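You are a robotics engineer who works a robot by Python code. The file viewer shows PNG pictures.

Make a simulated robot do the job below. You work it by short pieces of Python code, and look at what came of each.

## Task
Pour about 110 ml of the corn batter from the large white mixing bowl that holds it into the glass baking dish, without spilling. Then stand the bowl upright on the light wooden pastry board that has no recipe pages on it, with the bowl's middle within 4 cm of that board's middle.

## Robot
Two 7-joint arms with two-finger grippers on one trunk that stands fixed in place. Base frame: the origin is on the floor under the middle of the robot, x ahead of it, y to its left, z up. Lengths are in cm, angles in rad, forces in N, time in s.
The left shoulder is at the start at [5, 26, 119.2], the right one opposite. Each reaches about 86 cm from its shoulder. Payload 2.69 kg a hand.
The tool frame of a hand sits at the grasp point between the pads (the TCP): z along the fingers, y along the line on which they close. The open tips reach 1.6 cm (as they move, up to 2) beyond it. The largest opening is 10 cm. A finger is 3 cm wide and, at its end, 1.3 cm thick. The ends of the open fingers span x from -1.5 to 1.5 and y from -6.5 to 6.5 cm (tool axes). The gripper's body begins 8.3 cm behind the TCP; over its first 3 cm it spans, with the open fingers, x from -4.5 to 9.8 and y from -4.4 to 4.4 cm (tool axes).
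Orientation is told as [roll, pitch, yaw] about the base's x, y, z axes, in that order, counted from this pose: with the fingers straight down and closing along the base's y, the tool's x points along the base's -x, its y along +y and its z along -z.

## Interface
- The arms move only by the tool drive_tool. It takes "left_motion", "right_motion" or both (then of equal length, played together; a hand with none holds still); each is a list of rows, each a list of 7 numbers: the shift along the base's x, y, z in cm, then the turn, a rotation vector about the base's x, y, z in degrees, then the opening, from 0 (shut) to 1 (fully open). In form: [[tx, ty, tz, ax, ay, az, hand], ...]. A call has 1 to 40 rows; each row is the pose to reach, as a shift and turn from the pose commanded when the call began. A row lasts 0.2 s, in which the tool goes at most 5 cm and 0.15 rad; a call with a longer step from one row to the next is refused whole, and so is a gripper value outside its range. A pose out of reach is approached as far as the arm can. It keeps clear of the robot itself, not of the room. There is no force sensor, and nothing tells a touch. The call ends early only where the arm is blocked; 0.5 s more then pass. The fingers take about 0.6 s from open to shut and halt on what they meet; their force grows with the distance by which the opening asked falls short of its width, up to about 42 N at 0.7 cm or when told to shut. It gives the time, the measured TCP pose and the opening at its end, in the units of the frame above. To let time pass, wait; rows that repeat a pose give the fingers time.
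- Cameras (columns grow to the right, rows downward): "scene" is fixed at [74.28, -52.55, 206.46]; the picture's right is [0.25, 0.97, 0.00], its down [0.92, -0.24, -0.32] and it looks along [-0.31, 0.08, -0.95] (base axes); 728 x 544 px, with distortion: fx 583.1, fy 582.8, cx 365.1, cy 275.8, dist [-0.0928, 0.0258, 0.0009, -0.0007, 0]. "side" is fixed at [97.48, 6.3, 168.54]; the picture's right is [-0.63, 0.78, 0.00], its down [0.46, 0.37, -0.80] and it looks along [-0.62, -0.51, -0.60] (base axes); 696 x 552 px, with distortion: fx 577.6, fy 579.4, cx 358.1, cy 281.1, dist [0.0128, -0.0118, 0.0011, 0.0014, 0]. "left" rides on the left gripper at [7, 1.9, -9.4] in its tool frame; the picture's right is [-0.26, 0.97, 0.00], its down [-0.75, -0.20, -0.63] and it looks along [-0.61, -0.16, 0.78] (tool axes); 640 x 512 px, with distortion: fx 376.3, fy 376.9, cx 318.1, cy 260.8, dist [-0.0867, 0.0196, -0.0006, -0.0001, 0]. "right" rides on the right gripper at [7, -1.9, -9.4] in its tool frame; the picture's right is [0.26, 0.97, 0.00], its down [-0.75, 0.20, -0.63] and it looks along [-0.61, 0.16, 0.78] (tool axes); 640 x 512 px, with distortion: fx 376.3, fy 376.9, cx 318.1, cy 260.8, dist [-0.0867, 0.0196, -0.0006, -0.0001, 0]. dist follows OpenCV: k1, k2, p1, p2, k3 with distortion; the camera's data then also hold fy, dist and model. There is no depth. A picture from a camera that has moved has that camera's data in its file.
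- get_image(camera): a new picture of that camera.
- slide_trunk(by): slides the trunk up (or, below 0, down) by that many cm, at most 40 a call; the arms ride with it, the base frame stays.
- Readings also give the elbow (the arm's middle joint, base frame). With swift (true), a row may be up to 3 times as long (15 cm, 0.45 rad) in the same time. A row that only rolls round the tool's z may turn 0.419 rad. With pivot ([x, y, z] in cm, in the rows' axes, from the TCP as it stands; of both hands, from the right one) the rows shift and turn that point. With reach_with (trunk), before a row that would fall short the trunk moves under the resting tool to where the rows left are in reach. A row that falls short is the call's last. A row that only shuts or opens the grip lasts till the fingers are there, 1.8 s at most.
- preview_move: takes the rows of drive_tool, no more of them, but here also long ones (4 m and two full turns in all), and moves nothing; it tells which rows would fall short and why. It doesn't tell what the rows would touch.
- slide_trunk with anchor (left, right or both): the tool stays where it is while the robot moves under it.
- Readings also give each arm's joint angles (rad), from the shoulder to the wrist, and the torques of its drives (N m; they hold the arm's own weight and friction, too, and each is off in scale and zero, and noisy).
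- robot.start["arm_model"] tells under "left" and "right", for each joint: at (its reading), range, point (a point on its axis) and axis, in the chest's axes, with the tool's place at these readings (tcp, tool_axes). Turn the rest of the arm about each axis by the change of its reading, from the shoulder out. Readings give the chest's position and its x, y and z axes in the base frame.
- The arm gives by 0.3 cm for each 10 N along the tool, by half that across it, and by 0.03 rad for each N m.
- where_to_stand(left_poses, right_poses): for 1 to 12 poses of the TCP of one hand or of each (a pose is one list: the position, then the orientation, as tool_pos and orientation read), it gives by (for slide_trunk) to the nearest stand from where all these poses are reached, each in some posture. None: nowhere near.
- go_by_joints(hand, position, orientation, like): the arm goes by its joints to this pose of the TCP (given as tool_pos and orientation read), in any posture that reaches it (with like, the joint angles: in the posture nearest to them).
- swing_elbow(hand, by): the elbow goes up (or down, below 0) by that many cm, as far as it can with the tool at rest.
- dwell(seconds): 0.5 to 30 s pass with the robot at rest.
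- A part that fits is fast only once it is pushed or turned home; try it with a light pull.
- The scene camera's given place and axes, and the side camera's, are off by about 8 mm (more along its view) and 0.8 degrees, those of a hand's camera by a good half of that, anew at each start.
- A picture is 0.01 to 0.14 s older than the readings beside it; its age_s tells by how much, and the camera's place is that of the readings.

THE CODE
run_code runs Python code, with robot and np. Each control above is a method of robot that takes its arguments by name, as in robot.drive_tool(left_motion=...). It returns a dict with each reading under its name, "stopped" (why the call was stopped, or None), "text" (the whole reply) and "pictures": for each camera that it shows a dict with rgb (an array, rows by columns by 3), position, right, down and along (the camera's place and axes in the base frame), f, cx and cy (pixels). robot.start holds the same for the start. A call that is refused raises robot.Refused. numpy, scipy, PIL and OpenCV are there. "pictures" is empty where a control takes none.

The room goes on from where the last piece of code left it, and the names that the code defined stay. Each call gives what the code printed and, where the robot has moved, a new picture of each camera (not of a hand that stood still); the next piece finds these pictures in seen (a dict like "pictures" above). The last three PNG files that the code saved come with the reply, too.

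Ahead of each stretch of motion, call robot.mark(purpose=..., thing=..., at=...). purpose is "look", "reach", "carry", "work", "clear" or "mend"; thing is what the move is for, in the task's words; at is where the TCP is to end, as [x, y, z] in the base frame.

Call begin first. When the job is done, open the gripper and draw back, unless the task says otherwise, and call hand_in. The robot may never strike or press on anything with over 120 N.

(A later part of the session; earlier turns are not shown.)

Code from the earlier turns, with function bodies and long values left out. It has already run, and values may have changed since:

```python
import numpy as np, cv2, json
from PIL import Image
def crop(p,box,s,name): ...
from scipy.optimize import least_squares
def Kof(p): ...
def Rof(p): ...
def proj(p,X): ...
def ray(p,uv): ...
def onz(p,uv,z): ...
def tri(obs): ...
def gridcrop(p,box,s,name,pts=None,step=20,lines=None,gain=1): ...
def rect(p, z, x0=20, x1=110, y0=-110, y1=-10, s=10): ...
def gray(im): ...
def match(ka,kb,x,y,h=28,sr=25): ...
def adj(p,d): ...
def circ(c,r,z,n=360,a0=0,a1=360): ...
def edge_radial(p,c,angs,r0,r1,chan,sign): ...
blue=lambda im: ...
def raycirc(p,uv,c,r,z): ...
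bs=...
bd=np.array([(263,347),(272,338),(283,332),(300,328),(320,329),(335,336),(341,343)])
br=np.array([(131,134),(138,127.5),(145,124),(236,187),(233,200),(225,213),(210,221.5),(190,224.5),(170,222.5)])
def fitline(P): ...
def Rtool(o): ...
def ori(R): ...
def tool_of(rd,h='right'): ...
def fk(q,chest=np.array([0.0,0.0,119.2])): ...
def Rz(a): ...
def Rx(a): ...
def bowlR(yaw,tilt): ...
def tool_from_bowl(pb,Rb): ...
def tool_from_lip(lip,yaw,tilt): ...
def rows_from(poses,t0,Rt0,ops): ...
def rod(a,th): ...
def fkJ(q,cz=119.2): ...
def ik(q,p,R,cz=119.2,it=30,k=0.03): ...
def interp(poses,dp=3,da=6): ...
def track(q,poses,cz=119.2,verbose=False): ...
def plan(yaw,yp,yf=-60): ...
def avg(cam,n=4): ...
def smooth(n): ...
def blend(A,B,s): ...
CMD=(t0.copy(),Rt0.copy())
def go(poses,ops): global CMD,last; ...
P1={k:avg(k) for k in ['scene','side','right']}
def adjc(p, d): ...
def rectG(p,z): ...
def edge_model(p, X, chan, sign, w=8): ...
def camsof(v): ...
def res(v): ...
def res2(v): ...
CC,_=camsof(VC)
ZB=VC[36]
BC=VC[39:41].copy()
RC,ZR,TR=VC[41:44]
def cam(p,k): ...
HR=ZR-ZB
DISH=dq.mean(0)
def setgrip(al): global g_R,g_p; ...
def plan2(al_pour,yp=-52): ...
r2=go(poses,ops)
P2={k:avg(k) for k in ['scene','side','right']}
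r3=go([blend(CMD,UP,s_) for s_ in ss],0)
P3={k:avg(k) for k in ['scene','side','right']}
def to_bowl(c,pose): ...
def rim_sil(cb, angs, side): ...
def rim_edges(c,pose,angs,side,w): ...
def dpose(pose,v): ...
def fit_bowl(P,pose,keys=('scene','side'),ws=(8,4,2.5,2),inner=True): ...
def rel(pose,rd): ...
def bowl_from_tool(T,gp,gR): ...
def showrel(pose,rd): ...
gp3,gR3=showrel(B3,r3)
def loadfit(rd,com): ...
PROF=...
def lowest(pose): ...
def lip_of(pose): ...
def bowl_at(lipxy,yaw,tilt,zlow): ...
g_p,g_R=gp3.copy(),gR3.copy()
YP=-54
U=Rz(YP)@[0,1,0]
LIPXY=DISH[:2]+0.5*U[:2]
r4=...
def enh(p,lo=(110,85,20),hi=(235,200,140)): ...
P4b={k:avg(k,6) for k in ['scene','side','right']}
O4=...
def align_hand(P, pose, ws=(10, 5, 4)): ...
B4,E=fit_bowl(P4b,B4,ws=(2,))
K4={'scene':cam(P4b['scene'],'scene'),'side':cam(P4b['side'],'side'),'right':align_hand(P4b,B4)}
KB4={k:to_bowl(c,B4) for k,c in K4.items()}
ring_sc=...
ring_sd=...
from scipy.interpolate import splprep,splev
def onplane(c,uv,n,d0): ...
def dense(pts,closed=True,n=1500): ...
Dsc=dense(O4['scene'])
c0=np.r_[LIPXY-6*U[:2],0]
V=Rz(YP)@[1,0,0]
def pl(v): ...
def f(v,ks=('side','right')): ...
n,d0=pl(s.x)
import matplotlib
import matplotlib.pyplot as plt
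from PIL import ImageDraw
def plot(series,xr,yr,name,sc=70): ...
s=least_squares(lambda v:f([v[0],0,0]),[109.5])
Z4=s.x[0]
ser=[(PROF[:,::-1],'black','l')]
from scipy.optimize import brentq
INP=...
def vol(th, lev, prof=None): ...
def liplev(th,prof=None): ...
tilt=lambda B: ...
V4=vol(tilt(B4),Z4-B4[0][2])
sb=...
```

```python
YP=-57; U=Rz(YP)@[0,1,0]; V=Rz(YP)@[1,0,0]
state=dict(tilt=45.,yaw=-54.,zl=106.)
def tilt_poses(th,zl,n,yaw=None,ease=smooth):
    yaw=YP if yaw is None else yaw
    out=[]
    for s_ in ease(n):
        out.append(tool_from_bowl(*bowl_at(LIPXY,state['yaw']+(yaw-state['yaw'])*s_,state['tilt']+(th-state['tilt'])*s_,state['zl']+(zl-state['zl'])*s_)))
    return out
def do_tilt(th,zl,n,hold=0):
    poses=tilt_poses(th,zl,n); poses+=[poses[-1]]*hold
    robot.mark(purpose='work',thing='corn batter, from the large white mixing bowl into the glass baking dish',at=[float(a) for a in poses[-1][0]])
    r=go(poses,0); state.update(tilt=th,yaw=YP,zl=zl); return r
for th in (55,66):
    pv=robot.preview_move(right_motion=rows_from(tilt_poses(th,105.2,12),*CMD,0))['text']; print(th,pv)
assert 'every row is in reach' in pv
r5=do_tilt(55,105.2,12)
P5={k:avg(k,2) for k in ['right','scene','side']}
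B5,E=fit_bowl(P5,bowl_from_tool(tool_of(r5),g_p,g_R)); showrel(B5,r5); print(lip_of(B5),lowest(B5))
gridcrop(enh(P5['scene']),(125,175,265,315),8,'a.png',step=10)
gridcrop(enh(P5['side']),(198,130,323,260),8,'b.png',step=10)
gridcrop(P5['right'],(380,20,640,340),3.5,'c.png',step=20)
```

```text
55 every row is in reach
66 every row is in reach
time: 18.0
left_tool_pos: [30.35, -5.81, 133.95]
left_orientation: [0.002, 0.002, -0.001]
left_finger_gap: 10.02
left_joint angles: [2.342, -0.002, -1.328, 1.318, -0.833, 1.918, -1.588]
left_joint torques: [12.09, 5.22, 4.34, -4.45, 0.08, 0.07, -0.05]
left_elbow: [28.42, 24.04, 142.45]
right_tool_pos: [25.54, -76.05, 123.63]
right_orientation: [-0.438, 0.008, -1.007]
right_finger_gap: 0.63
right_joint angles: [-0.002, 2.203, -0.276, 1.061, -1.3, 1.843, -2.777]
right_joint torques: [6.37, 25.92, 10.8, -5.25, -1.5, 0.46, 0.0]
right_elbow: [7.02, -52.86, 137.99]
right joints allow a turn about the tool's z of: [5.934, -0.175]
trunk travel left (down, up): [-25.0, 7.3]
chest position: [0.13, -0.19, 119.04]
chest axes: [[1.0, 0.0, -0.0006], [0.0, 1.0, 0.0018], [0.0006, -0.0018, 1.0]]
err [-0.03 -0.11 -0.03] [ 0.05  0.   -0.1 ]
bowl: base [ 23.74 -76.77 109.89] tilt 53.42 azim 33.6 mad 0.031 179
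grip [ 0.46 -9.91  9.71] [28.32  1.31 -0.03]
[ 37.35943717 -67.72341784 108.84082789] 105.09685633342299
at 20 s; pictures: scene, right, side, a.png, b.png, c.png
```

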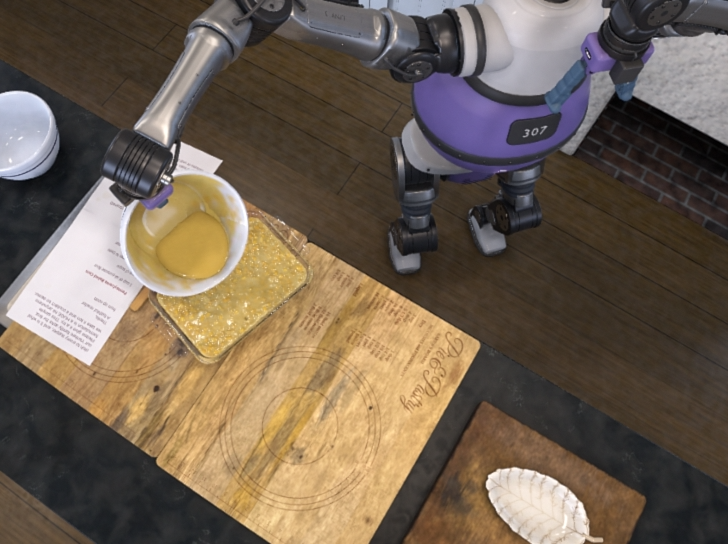

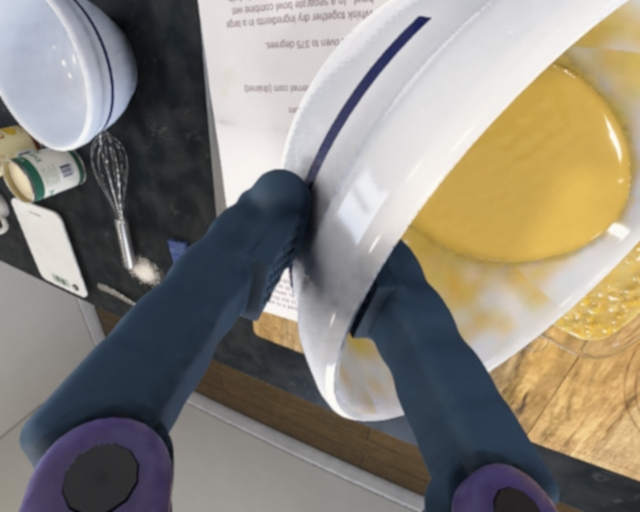

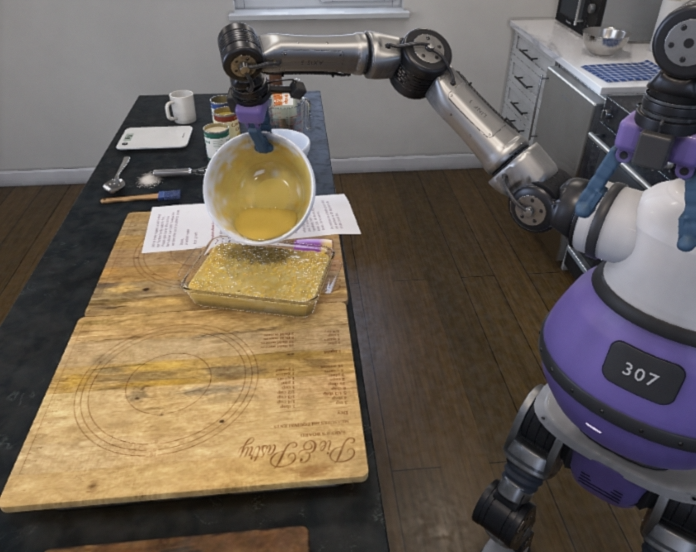

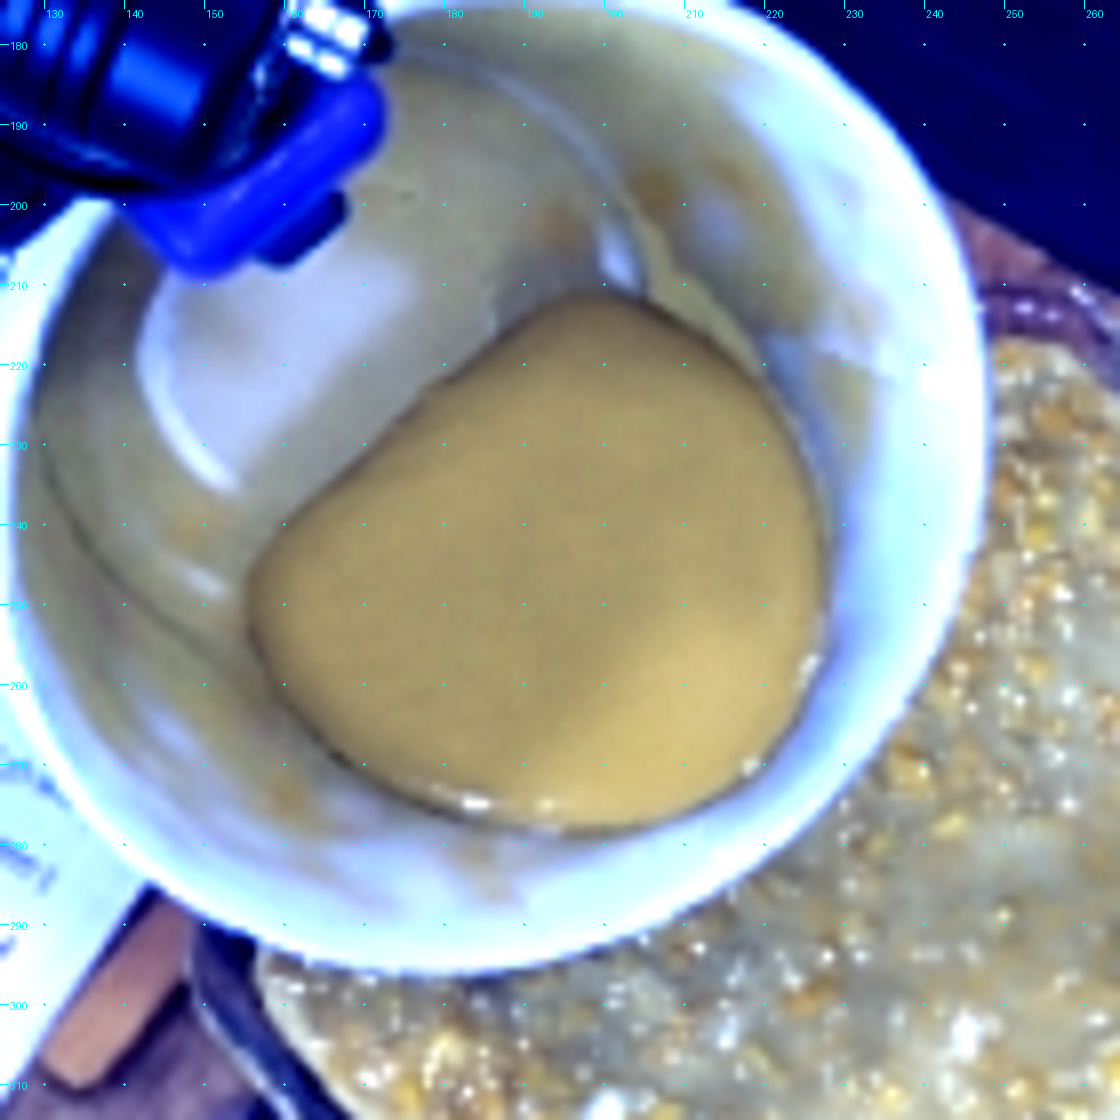

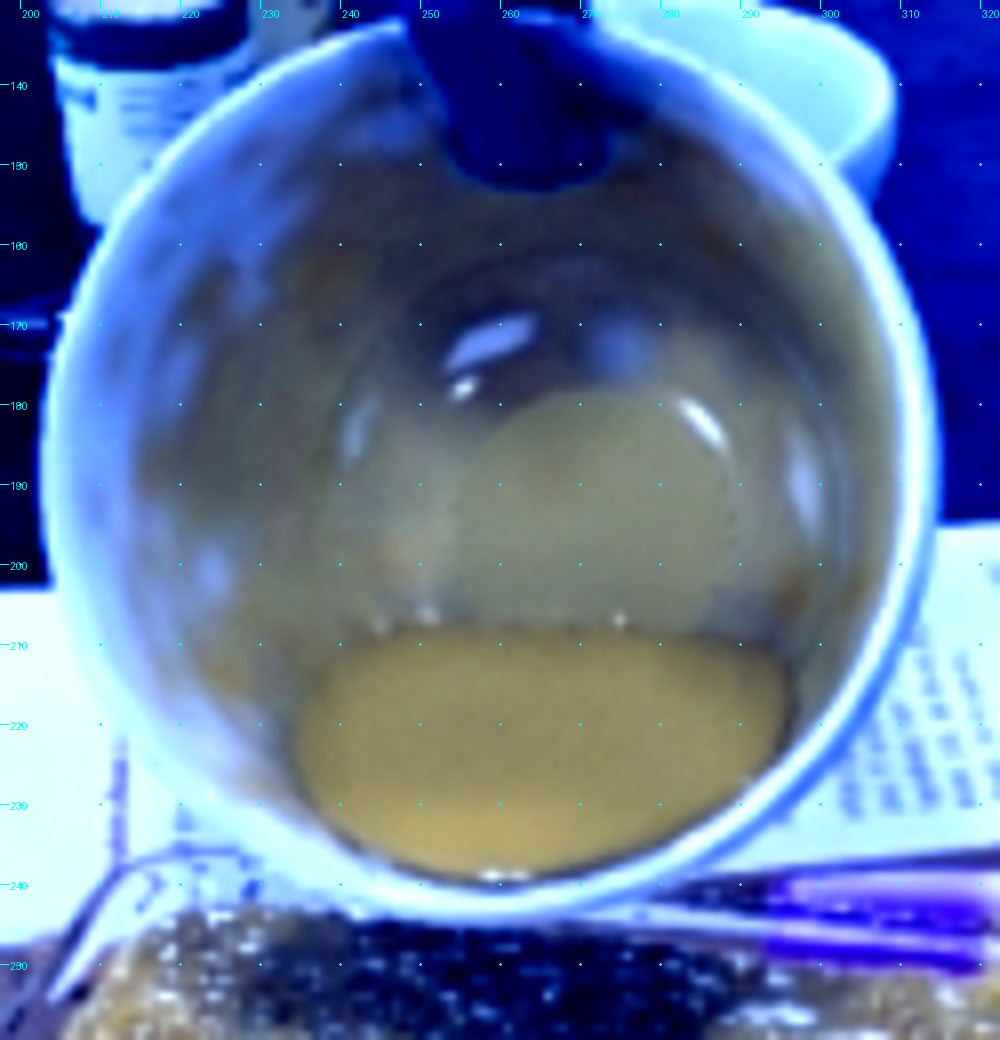

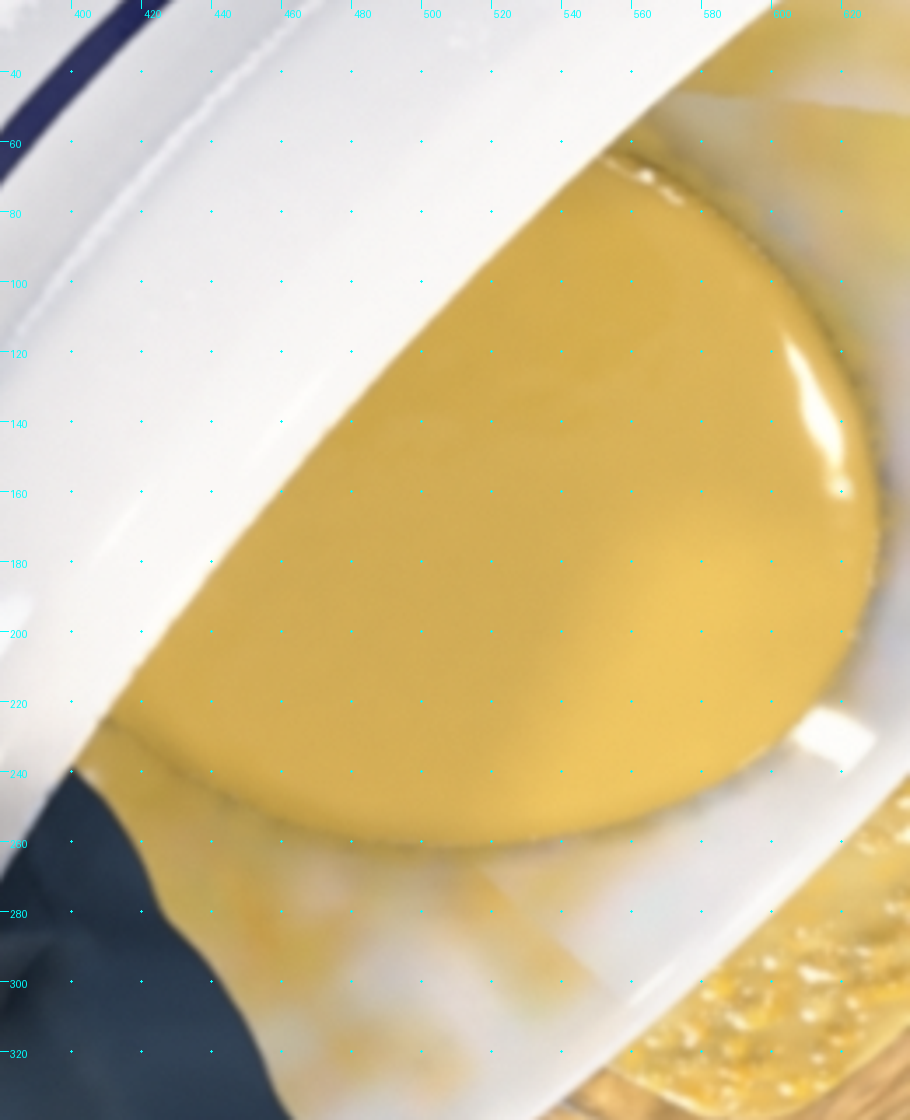

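```python
def hand_rel(P,rd,gp,gR):
    # bowl pose from the hand camera's rim edges alone, as a check for slip
    pose=bowl_from_tool(tool_of(rd),gp,gR); B,_=fit_bowl(P,pose,keys=('right',),ws=(4,2,1.5)); showrel(B,rd); return B
for P,rd in [(P2,r2),(P3,r3),(P4b,r4),(P5,r5)]: hand_rel(P,rd,gp3,gR3)
def fit_shift(P,pose,ws=(4,2.5,2)):
    A=np.arange(0,360,3.); A=A[np.abs(A-270)>13]
    for w in ws:
        E=[(cam(P[k],k),rim_edges(cam(P[k],k),pose,A,1,w)) for k in ('scene','side')]; E=[e for e in E if len(e[1])]
        s=least_squares(lambda v:np.concatenate([raycirc(to_bowl(c,(pose[0]+v,pose[1])),e,(0,0),RC,HR)-TR for c,e in E]),np.zeros(3),loss='cauchy',f_scale=.06); pose=(pose[0]+s.x,pose[1])
    print('shift fit',pose[0].round(2),'tilt',tilt(pose).round(2),'mad',np.median(np.abs(s.fun)).round(3),len(s.fun)); return pose
gp4,gR4=rel(B4,r4)
B5=fit_shift(P5,bowl_from_tool(tool_of(r5),gp4,gR4)); showrel(B5,r5)
O5={'scene':np.array([(155.3,250),(157,244),(162,238.5),(170,231),(180,222.5),(190,214.5),(195,211.7),(200,211.2),(206,212.7),(213,216.8),(219,222.5),(224,230),(227,238),(227.8,248),(226.5,257),(223,265.5),(218,271.5),(210,276.3),(200,278.3),(190,278),(180,276.3),(172,272.8),(165,268),(160,262.5),(156.5,256.5)]),
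'side':np.array([(234.5,222),(235.5,216),(239,211),(245,208.5),(255,207.8),(265,208),(275,208.4),(285,209.3),(292,211),(296,215),(296,220),(236,228),(240,233),(246,237),(253,239.3)]),
'right':np.array([(552,61),(570,70),(585,82),(600,97),(613,114),(623,132),(629,150),(631.5,170),(629,188),(623,205),(614,219),(600,233),(585,243),(565,252.5),(540,259),(515,261.5),(490,260.5),(470,257),(450,250),(430,239),(412,226)])}
def pool(P,B,O,name='a.png',z=None):
    K={'scene':cam(P['scene'],'scene'),'side':cam(P['side'],'side'),'right':align_hand(P,B)}
    Dp=dense(INP[:-2,::-1],False,1) if False else np.c_[np.interp(np.linspace(0,1,1200),np.linspace(0,1,len(INP)),INP[:,1]),np.interp(np.linspace(0,1,1200),np.linspace(0,1,len(INP)),INP[:,0])]
    def rh(k,z,sl=(0,0)):
        n=np.array([0,0,1.])+sl[0]*U+sl[1]*V; Q=(onplane(K[k],O[k],n,n@np.r_[LIPXY-6*U[:2],z])-B[0])@B[1]; return np.c_[np.hypot(Q[:,0],Q[:,1]),Q[:,2]]
    def dist(q):
        D=np.linalg.norm(q[:,None]-Dp[None],axis=2); j=np.clip(D.argmin(1),1,len(Dp)-2); T=Dp[j+1]-Dp[j-1]; T/=np.linalg.norm(T,axis=1,keepdims=True); e=q-Dp[j]; return e[:,1]*T[:,0]-e[:,0]*T[:,1]
    z0=B[0][2]-1.3 if z is None else z; ser=[(INP[:,::-1],'black','l')]
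    for k,col in zip(('scene','side','right'),('red','green','blue')):
        if k not in O: continue
        s=least_squares(lambda v:dist(rh(k,v[0])),[z0]); print(k,'level',s.x.round(2),'V',round(vol(tilt(B),s.x[0]-B[0][2]),1),'rms',s.fun.std().round(2))
    s=least_squares(lambda v:np.concatenate([dist(rh(k,v[0])) for k in O]),[z0]); zz=s.x[0]
    print('all level',zz.round(2),'V',round(vol(tilt(B),zz-B[0][2]),1),'above lip',round(zz-B[0][2]-liplev(tilt(B)),2))
    s=least_squares(lambda v:np.concatenate([dist(rh(k,v[0],v[1:])) for k in O]),[z0,0,0]); print('sloped',s.x[0].round(2),np.degrees(s.x[1:]).round(1),'V',round(vol(tilt(B),s.x[0]-B[0][2]),1))
    for k,col in zip(('scene','side','right'),('red','green','blue')):
        if k in O: ser.append((rh(k,zz),col,'p'))
    if 'scene' in O:
        Q=onz(K['scene'],dense(O['scene']),zz); print('area',round(abs(np.sum(Q[:-1,0]*Q[1:,1]-Q[1:,0]*Q[:-1,1]))/2,1),'len',np.ptp(Q@U).round(2),'wid',np.ptp(Q@V).round(2))
    if name: plot(ser,(0,12),(0,13),name,60)
    return K
pool(P4b,B4,O4,None); K5=pool(P5,B5,O5)
```

```text
bowl: base [ 47.66 -45.53  97.65] tilt 0.28 azim 144.4 mad 0.004 48
grip [  0.37 -10.05   9.45] [26.56  0.67 -0.04]
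bowl: base [ 46.57 -46.02 105.62] tilt 5.1 azim 45.7 mad 0.005 50
grip [  0.62 -10.03   9.65] [ 2.941e+01  8.700e-01 -1.000e-02]
bowl: base [ 24.02 -77.12 110.18] tilt 44.55 azim 36.7 mad 0.006 36
grip [ 1.04 -9.68  9.16] [29.72  1.42 -0.  ]
bowl: base [ 23.86 -76.54 109.99] tilt 53.96 azim 33.3 mad 0.005 50
grip [  0.55 -10.05   9.38] [ 2.887e+01  1.110e+00 -2.000e-02]
shift fit [ 23.71 -76.83 110.1 ] tilt 54.9 mad 0.019 129
grip [ 0.48 -9.94  9.38] [29.81  1.68 -0.  ]
hand corr [-0.14 -0.1  -0.06 -0.17 -0.13 -0.69] 0.11 55
scene level [109.58] V 180.0 rms 0.06
side level [109.56] V 177.1 rms 0.07
right level [109.56] V 177.4 rms 0.07
all level 109.57 V 177.9 above lip -1.81
sloped 109.55 [ 0.2 -0. ] V 175.8
area 123.5 len 11.36 wid 13.28
hand corr [ 0.02  0.07 -0.04 -0.07 -0.44 -1.23] 0.16 58
scene level [108.45] V 166.7 rms 0.05
side level [108.49] V 172.4 rms 0.1
right level [108.41] V 162.2 rms 0.07
all level 108.46 V 167.7 above lip -0.33
sloped 108.42 [ 0.5 -0.3] V 163.2
area 126.6 len 12.25 wid 12.72
at 20 s; pictures: a.png
```

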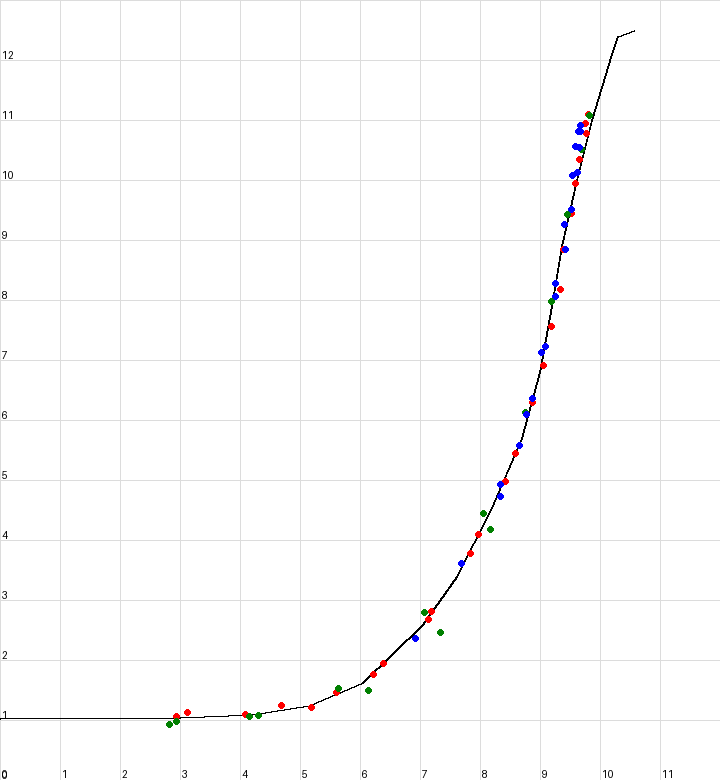

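```python
print('speck',tri([(CC['scene'],np.array((245.5,318))),(CC['side'],np.array((238,290.3)))]))
def rrect(c,az,a,b,r,z):
    pts=[]
    for sx,sy,a0 in [(1,1,0),(-1,1,90),(-1,-1,180),(1,-1,270)]:
        for t in np.radians(np.linspace(a0,a0+90,8)): pts.append((sx*(a-r)+r*np.cos(t),sy*(b-r)+r*np.sin(t),0))
    pts.append(pts[0]); pts=np.array(pts); pts=np.concatenate([np.linspace(p,q,6) for p,q in zip(pts[:-1],pts[1:])]); return pts@Rz(az).T+[c[0],c[1],z]
sc=cam(P3['scene'],'scene'); sd=cam(P4b['side'],'side'); h1=cam(P1['right'],'right')
L=rrect(DISH,122,13.1,8.7,2,103.0)
gridcrop(cam(P1['scene'],'scene'),(135,195,325,375),6,'a.png',lines=[proj(sc,L)],step=10)
gridcrop(sd,(170,222,350,325),7,'b.png',lines=[proj(sd,L)],step=10)
uv=proj(h1,L); uv=uv[(uv[:,0]>-50)&(uv[:,0]<400)&(uv[:,1]>-50)&(uv[:,1]<500)]
gridcrop(h1,(0,0,320,400),3,'c.png',pts=uv,step=0)
```

```text
speck (array([ 43.68412034, -66.31377943, 101.82101032]), [array([-0.1,  0.2]), array([ 0.2, -0.1])])
at 20 s; pictures: a.png, b.png, c.png
```

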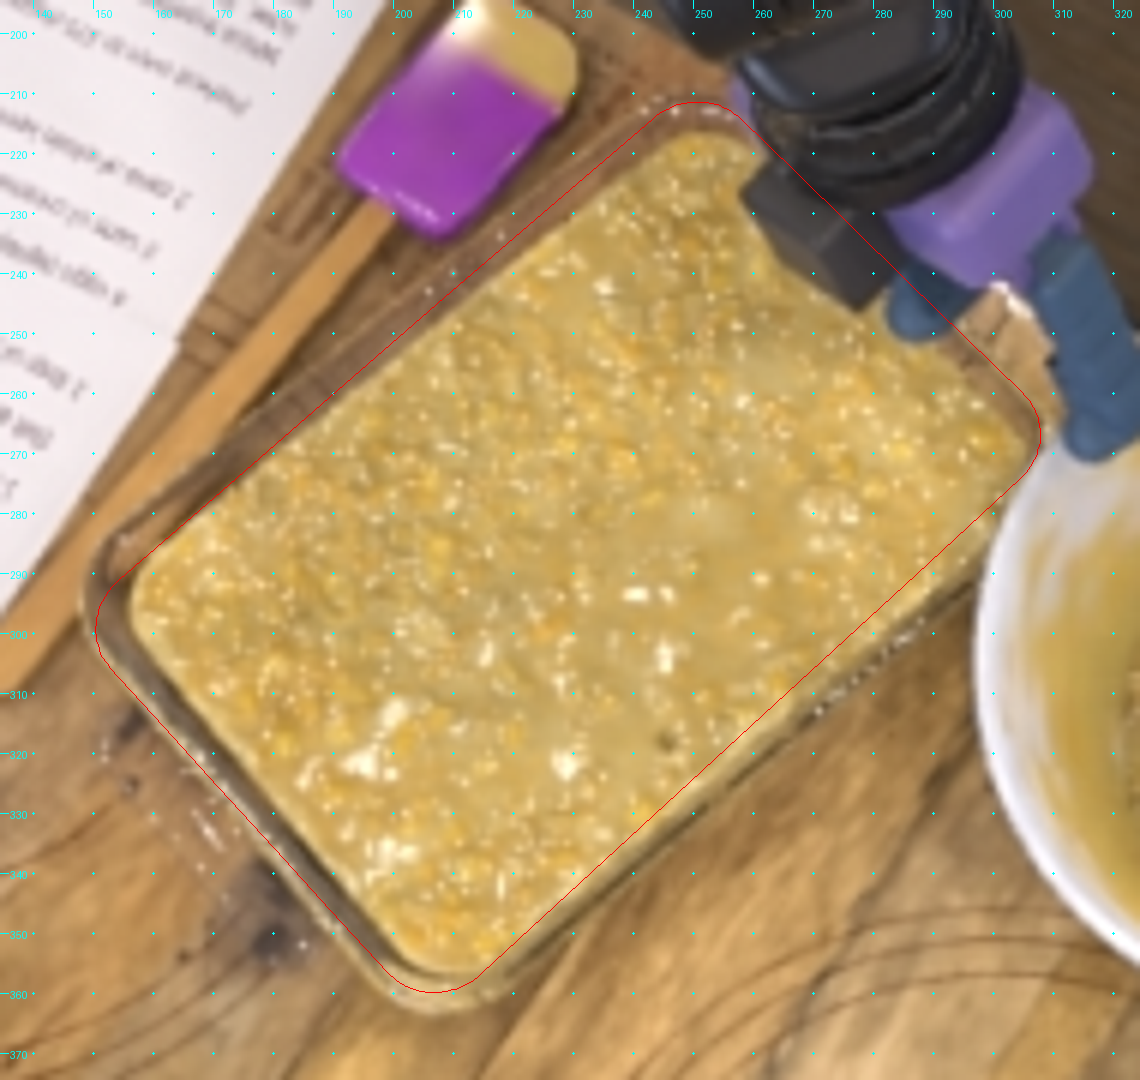

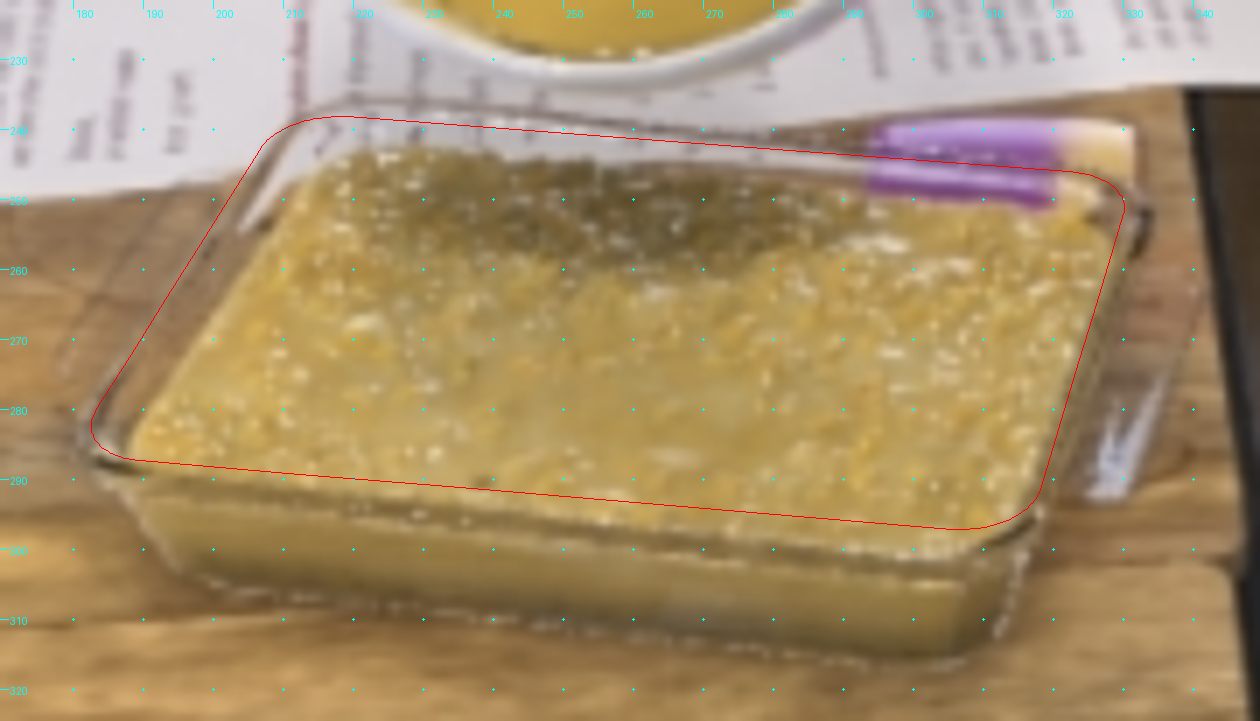

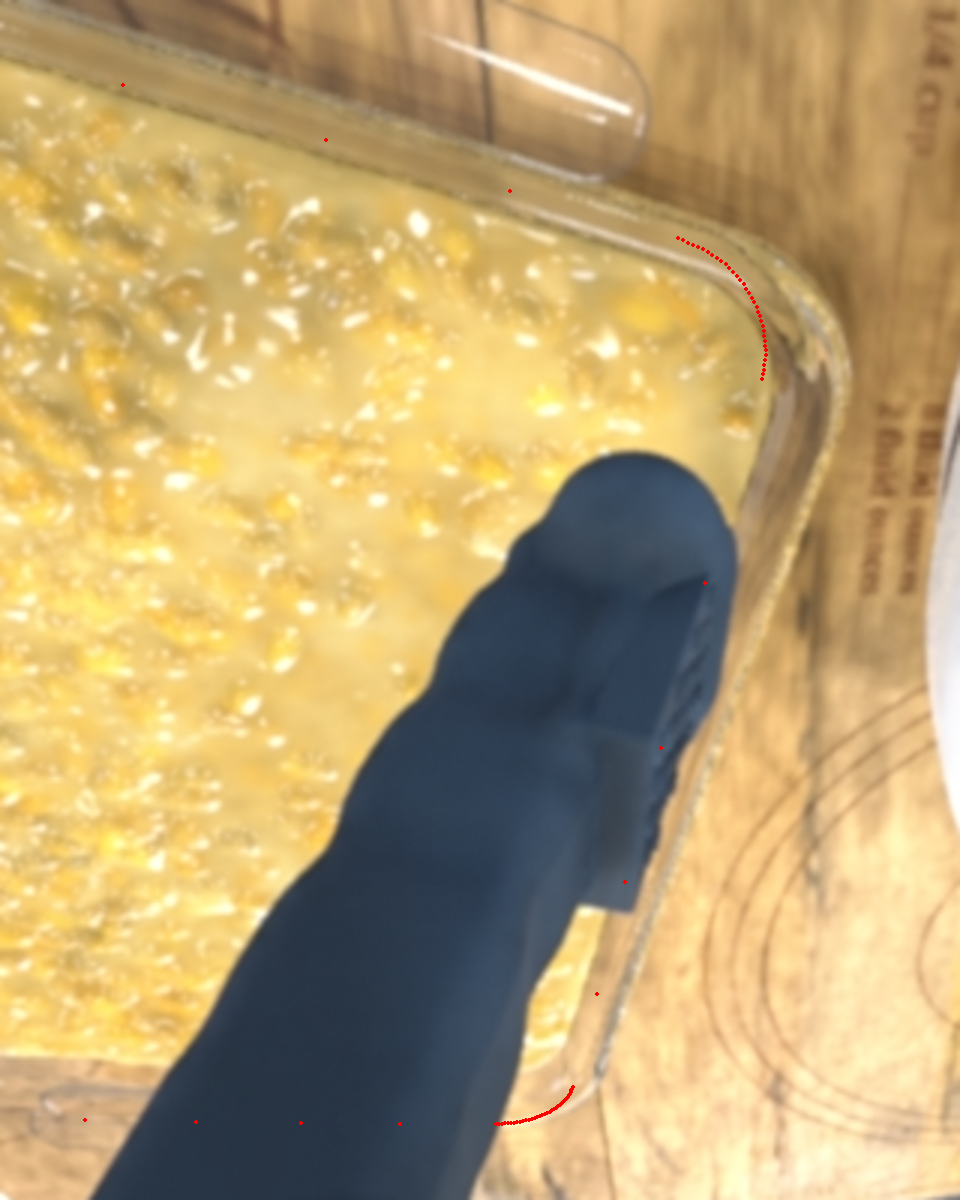

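```python
L0=LIPXY.copy(); L1=L0+1.8*U[:2]
n=15; sa=np.r_[smooth(9),np.ones(n-9)]; sb=smooth(n)
poses=[tool_from_bowl(*bowl_at(L0+(L1-L0)*a,YP,55+5*b,105.2-0.2*b)) for a,b in zip(sa,sb)]
robot.mark(purpose='work',thing='corn batter, from the large white mixing bowl into the glass baking dish',at=[float(a) for a in poses[-1][0]])
r6=go(poses,0); LIPXY=L1; state.update(tilt=60.,zl=105.0)
def snap(k):
    r=robot.get_image(camera=k); p=r['pictures'][k]; p['t']=r.get('time'); return p
seq=[r6['pictures'].get('side')]+[snap('side') for i in range(3)]
seq=[p for p in seq if p is not None]
P6={k:snap(k) for k in ['right','scene','side']}
print([p.get('t') for p in seq],[p.get('t') for p in P6.values()])
ims=[np.array(gridcrop(p,(200,170,330,300),4,None,step=0)) for p in (seq+[P6['side']])[:4]]
Image.fromarray(np.vstack([np.hstack(ims[:2]),np.hstack(ims[2:4])])).save('a.png')
gridcrop(P6['scene'],(135,185,315,365),6,'b.png',step=10)
```

```text
time: 22.8
left_tool_pos: [30.39, -5.83, 133.94]
left_orientation: [0.002, 0.002, -0.001]
left_finger_gap: 10.02
left_joint angles: [2.342, -0.002, -1.328, 1.318, -0.833, 1.918, -1.588]
left_joint torques: [11.76, 5.52, 4.59, -4.22, 0.07, 0.14, -0.1]
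left_elbow: [28.42, 24.04, 142.45]
right_tool_pos: [28.36, -74.35, 123.64]
right_orientation: [-0.526, 0.011, -1.007]
right_finger_gap: 0.63
right_joint angles: [-0.145, 2.251, -0.206, 1.068, -1.283, 1.854, -2.721]
right_joint torques: [7.95, 23.84, 10.02, -5.57, -1.9, 0.81, -0.09]
right_elbow: [9.97, -52.15, 138.93]
right joints allow a turn about the tool's z of: [5.76, -0.175]
trunk travel left (down, up): [-25.0, 7.3]
chest position: [0.16, -0.2, 119.04]
chest axes: [[1.0, 0.0, -0.0009], [0.0, 1.0, 0.0019], [0.0009, -0.0019, 1.0]]
err [ 0.14 -0.13 -0.15] [ 0.21  0.16 -0.06]
[None, None, None] [None, None, None]
at 23 s; pictures: scene, right, side, a.png, b.png
```

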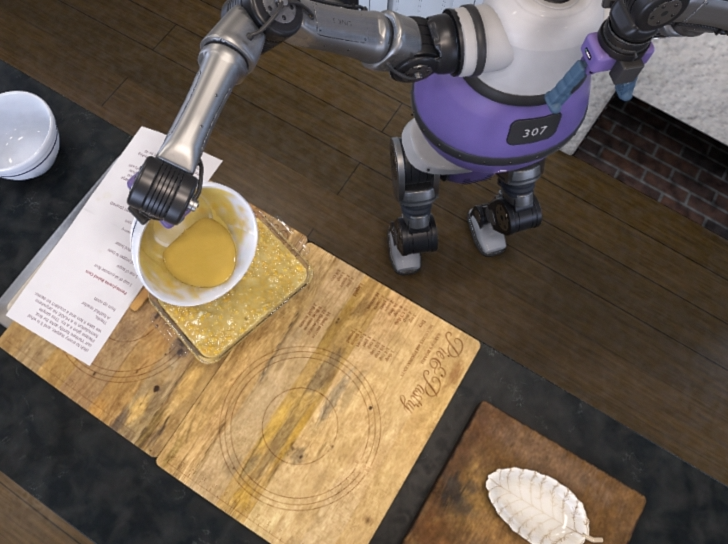

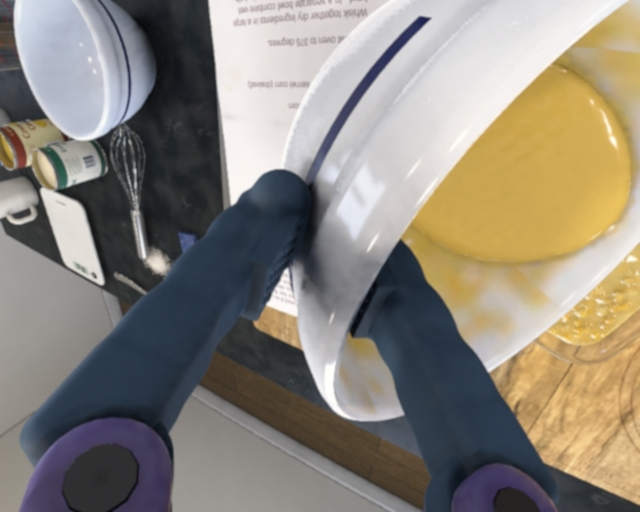

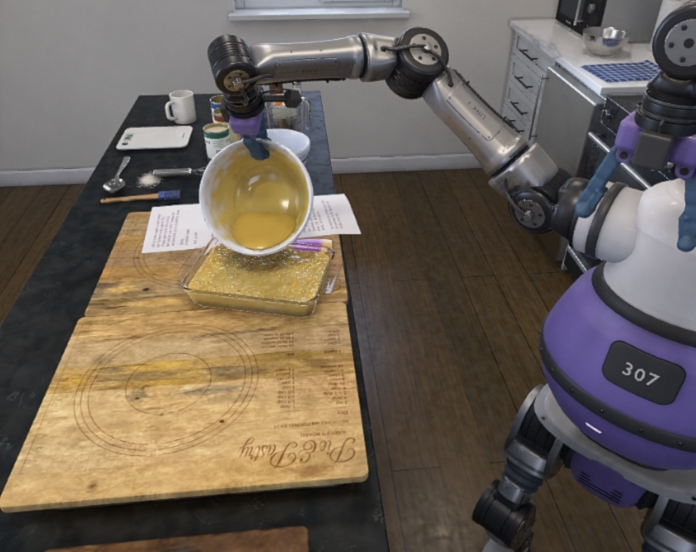

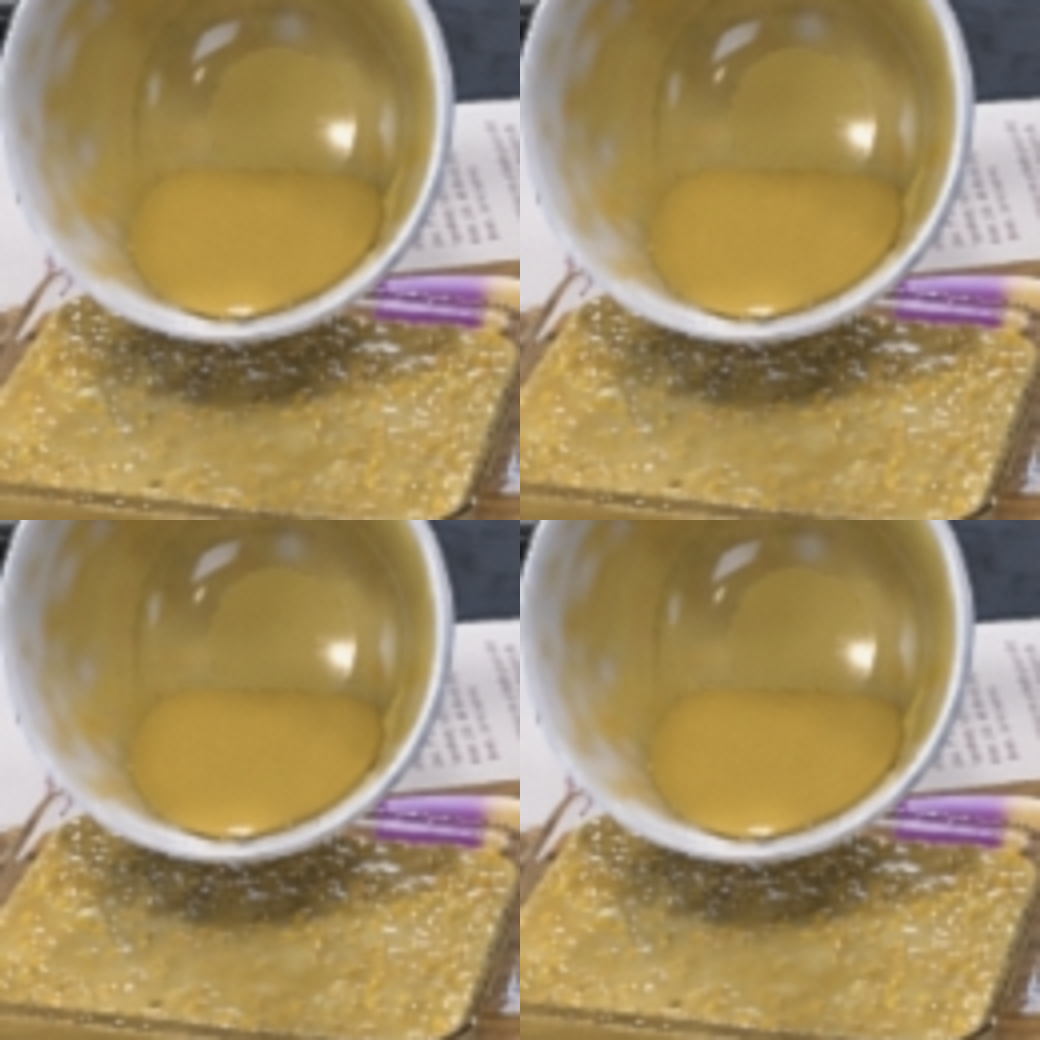

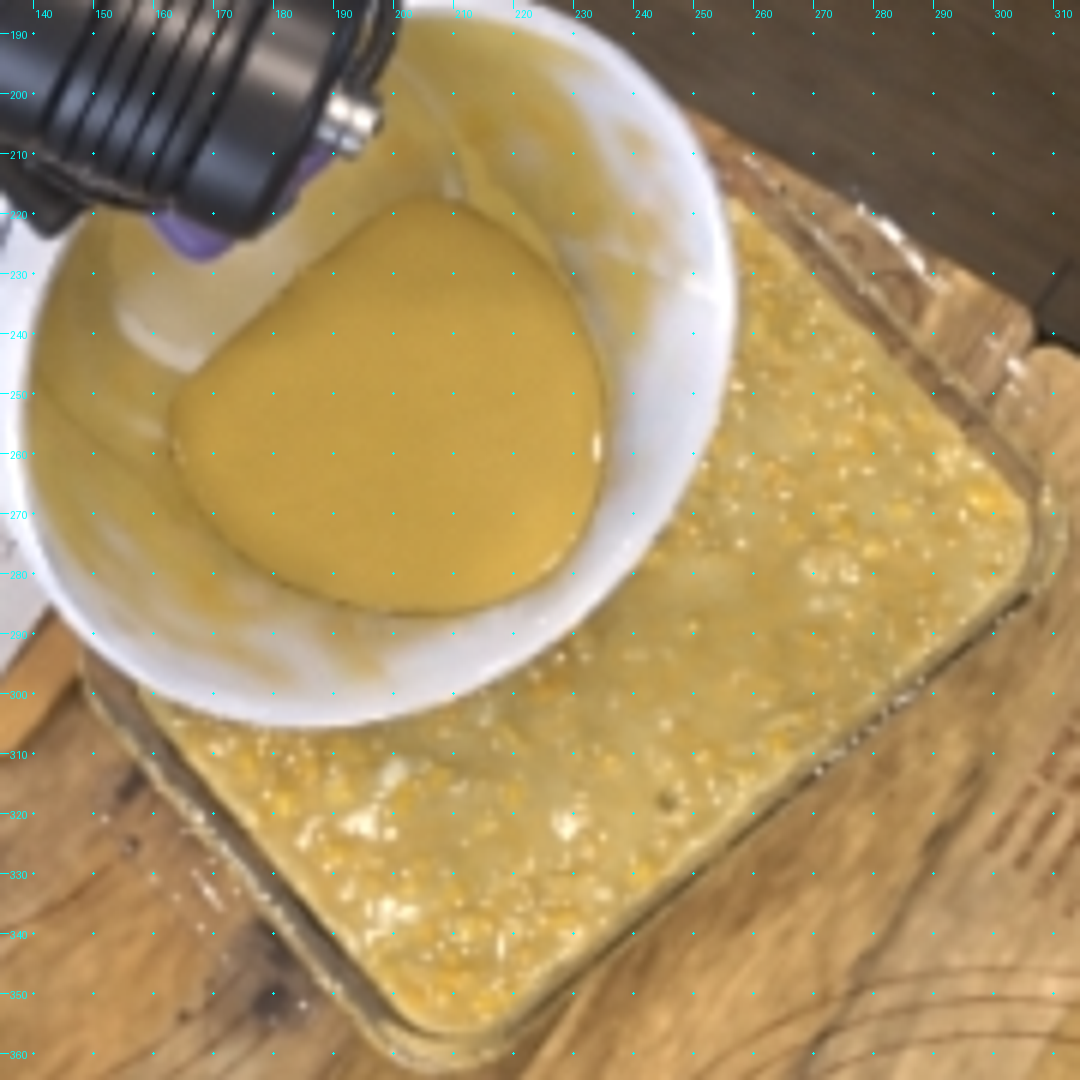

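```python
P6={k:avg(k,3) for k in ['right','scene','side']}
a=gridcrop(P5['right'],(380,20,640,340),2.6,None,step=20,pts=O5['right']); b=gridcrop(P6['right'],(380,20,640,340),2.6,None,step=20,pts=O5['right'])
Image.fromarray(np.hstack([np.array(a),np.array(b)])).save('a.png')
B6=fit_shift(P6,bowl_from_tool(tool_of(r6),gp4,gR4)); print(lip_of(B6),lowest(B6))
Q5=(onz(K5['scene'],O5['scene'],108.46)-B5[0])@B5[1]; W=Q5@B6[1].T+B6[0]
gridcrop(enh(P6['scene']),(135,185,265,315),8,'b.png',step=10,pts=proj(cam(P6['scene'],'scene'),W))
gridcrop(enh(P6['side']),(198,135,323,265),8,'c.png',step=10,pts=proj(cam(P6['side'],'side'),W))
```

```text
shift fit [ 25.43 -75.68 110.48] tilt 59.94 mad 0.031 138
[ 38.81302505 -66.69505565 107.58553988] 104.95525638546881
at 23 s; pictures: a.png, b.png, c.png
```

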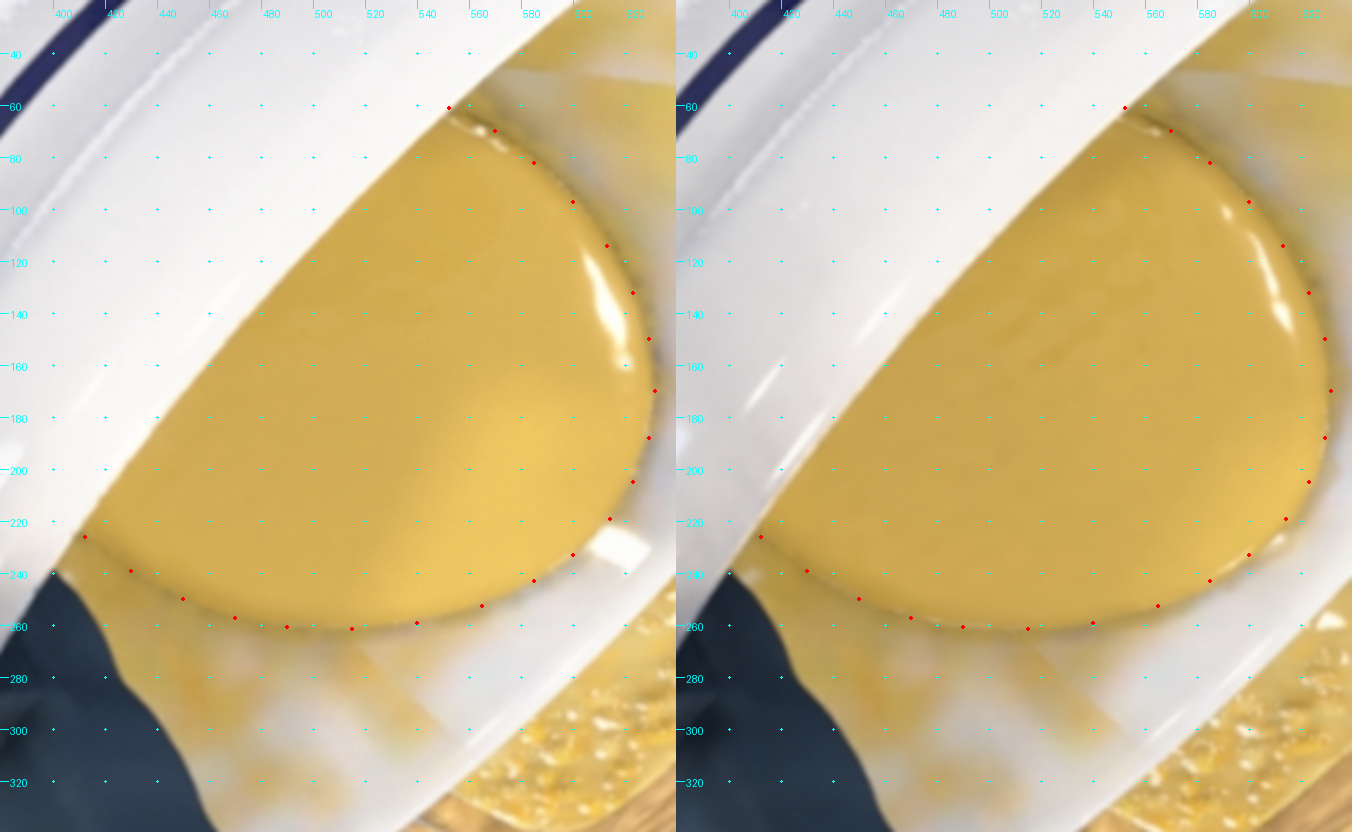

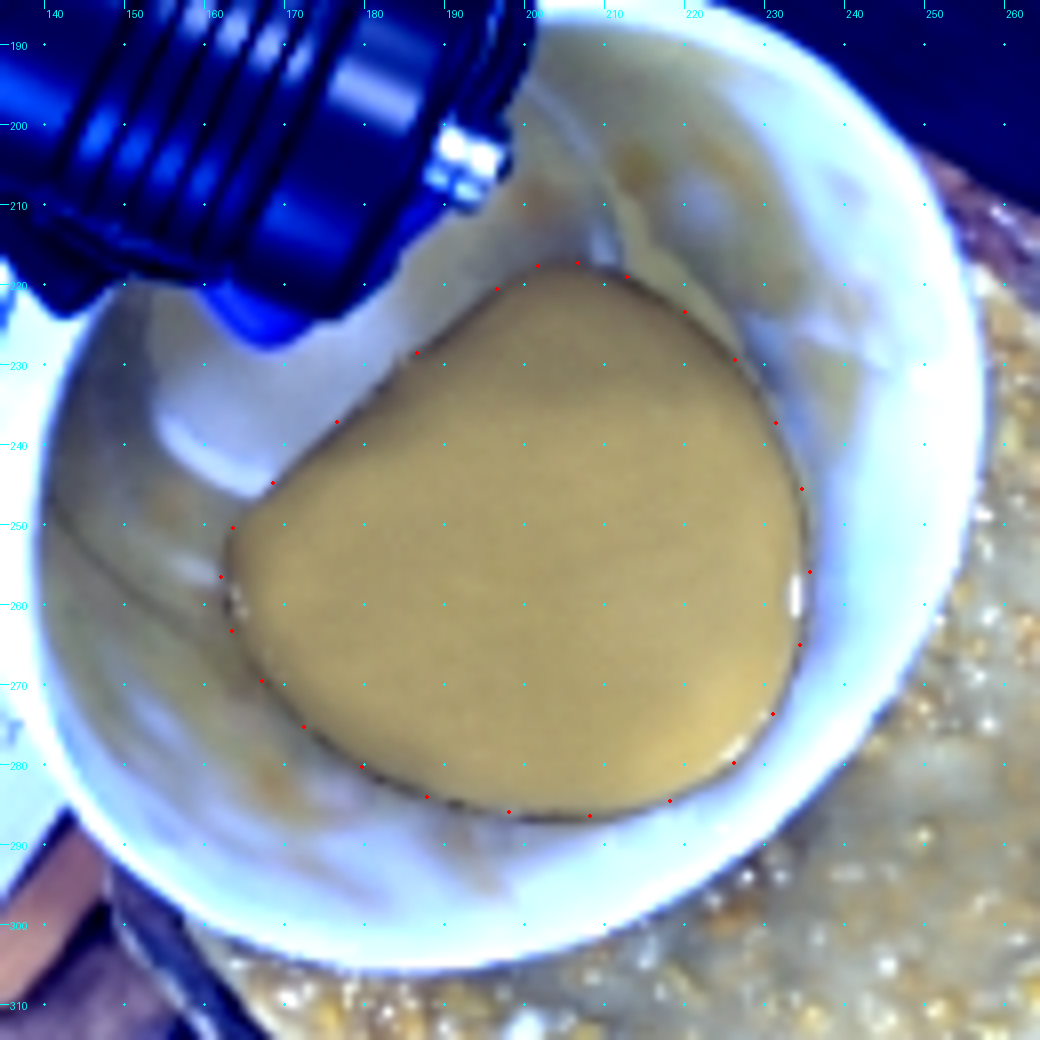

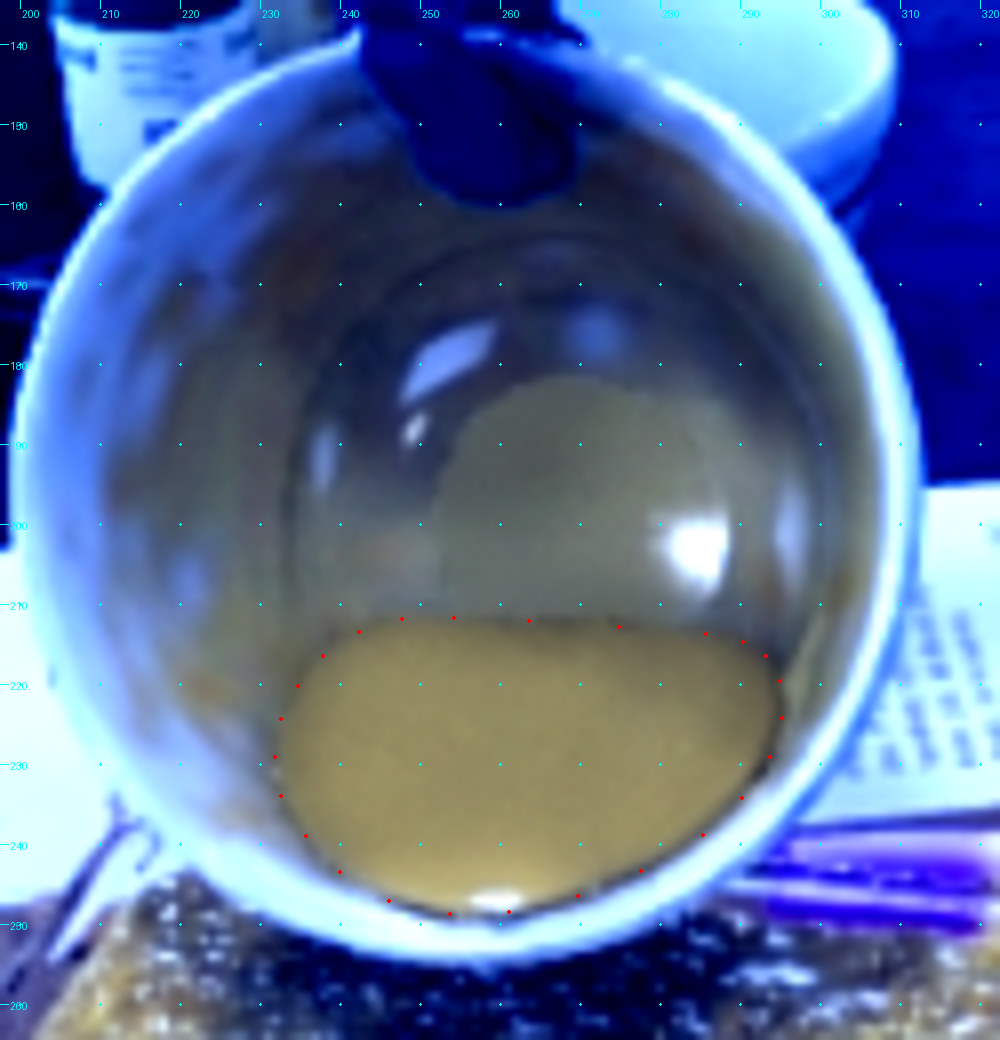

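```python
r7=do_tilt(61.5,105.0,5)
def snap(k):
    r=robot.get_image(camera=k); p=r['pictures'][k]; p['txt']=r['text'][:40]; return p
seq=[snap(k) for k in ['side','right','side']]
print([p['txt'] for p in seq])
a=[np.array(gridcrop(p,(200,170,330,300),4,None,step=0)) for p in (seq[0],seq[2])]
Image.fromarray(np.hstack(a)).save('a.png')
gridcrop(seq[1],(380,20,640,340),2.6,'b.png',step=20,pts=O5['right'])
```

```text
time: 24.0
left_tool_pos: [30.36, -5.82, 133.95]
left_orientation: [0.002, 0.002, -0.001]
left_finger_gap: 10.02
left_joint angles: [2.342, -0.002, -1.328, 1.318, -0.833, 1.918, -1.588]
left_joint torques: [11.73, 5.11, 4.52, -4.58, 0.1, 0.12, -0.07]
left_elbow: [28.42, 24.04, 142.45]
right_tool_pos: [28.69, -74.13, 123.71]
right_orientation: [-0.549, 0.011, -1.009]
right_finger_gap: 0.63
right_joint angles: [-0.169, 2.262, -0.199, 1.066, -1.283, 1.861, -2.719]
right_joint torques: [7.85, 24.57, 9.26, -5.45, -2.13, 0.86, -0.07]
right_elbow: [10.33, -51.6, 139.11]
right joints allow a turn about the tool's z of: [5.76, -0.175]
trunk travel left (down, up): [-25.0, 7.3]
chest position: [0.14, -0.19, 119.04]
chest axes: [[1.0, 0.0, -0.0007], [0.0, 1.0, 0.0018], [0.0007, -0.0018, 1.0]]
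err [ 0.11 -0.14 -0.19] [ 0.33  0.01 -0.17]
['taken', 'taken', 'taken']
at 26 s; pictures: scene, side, a.png, b.png
```

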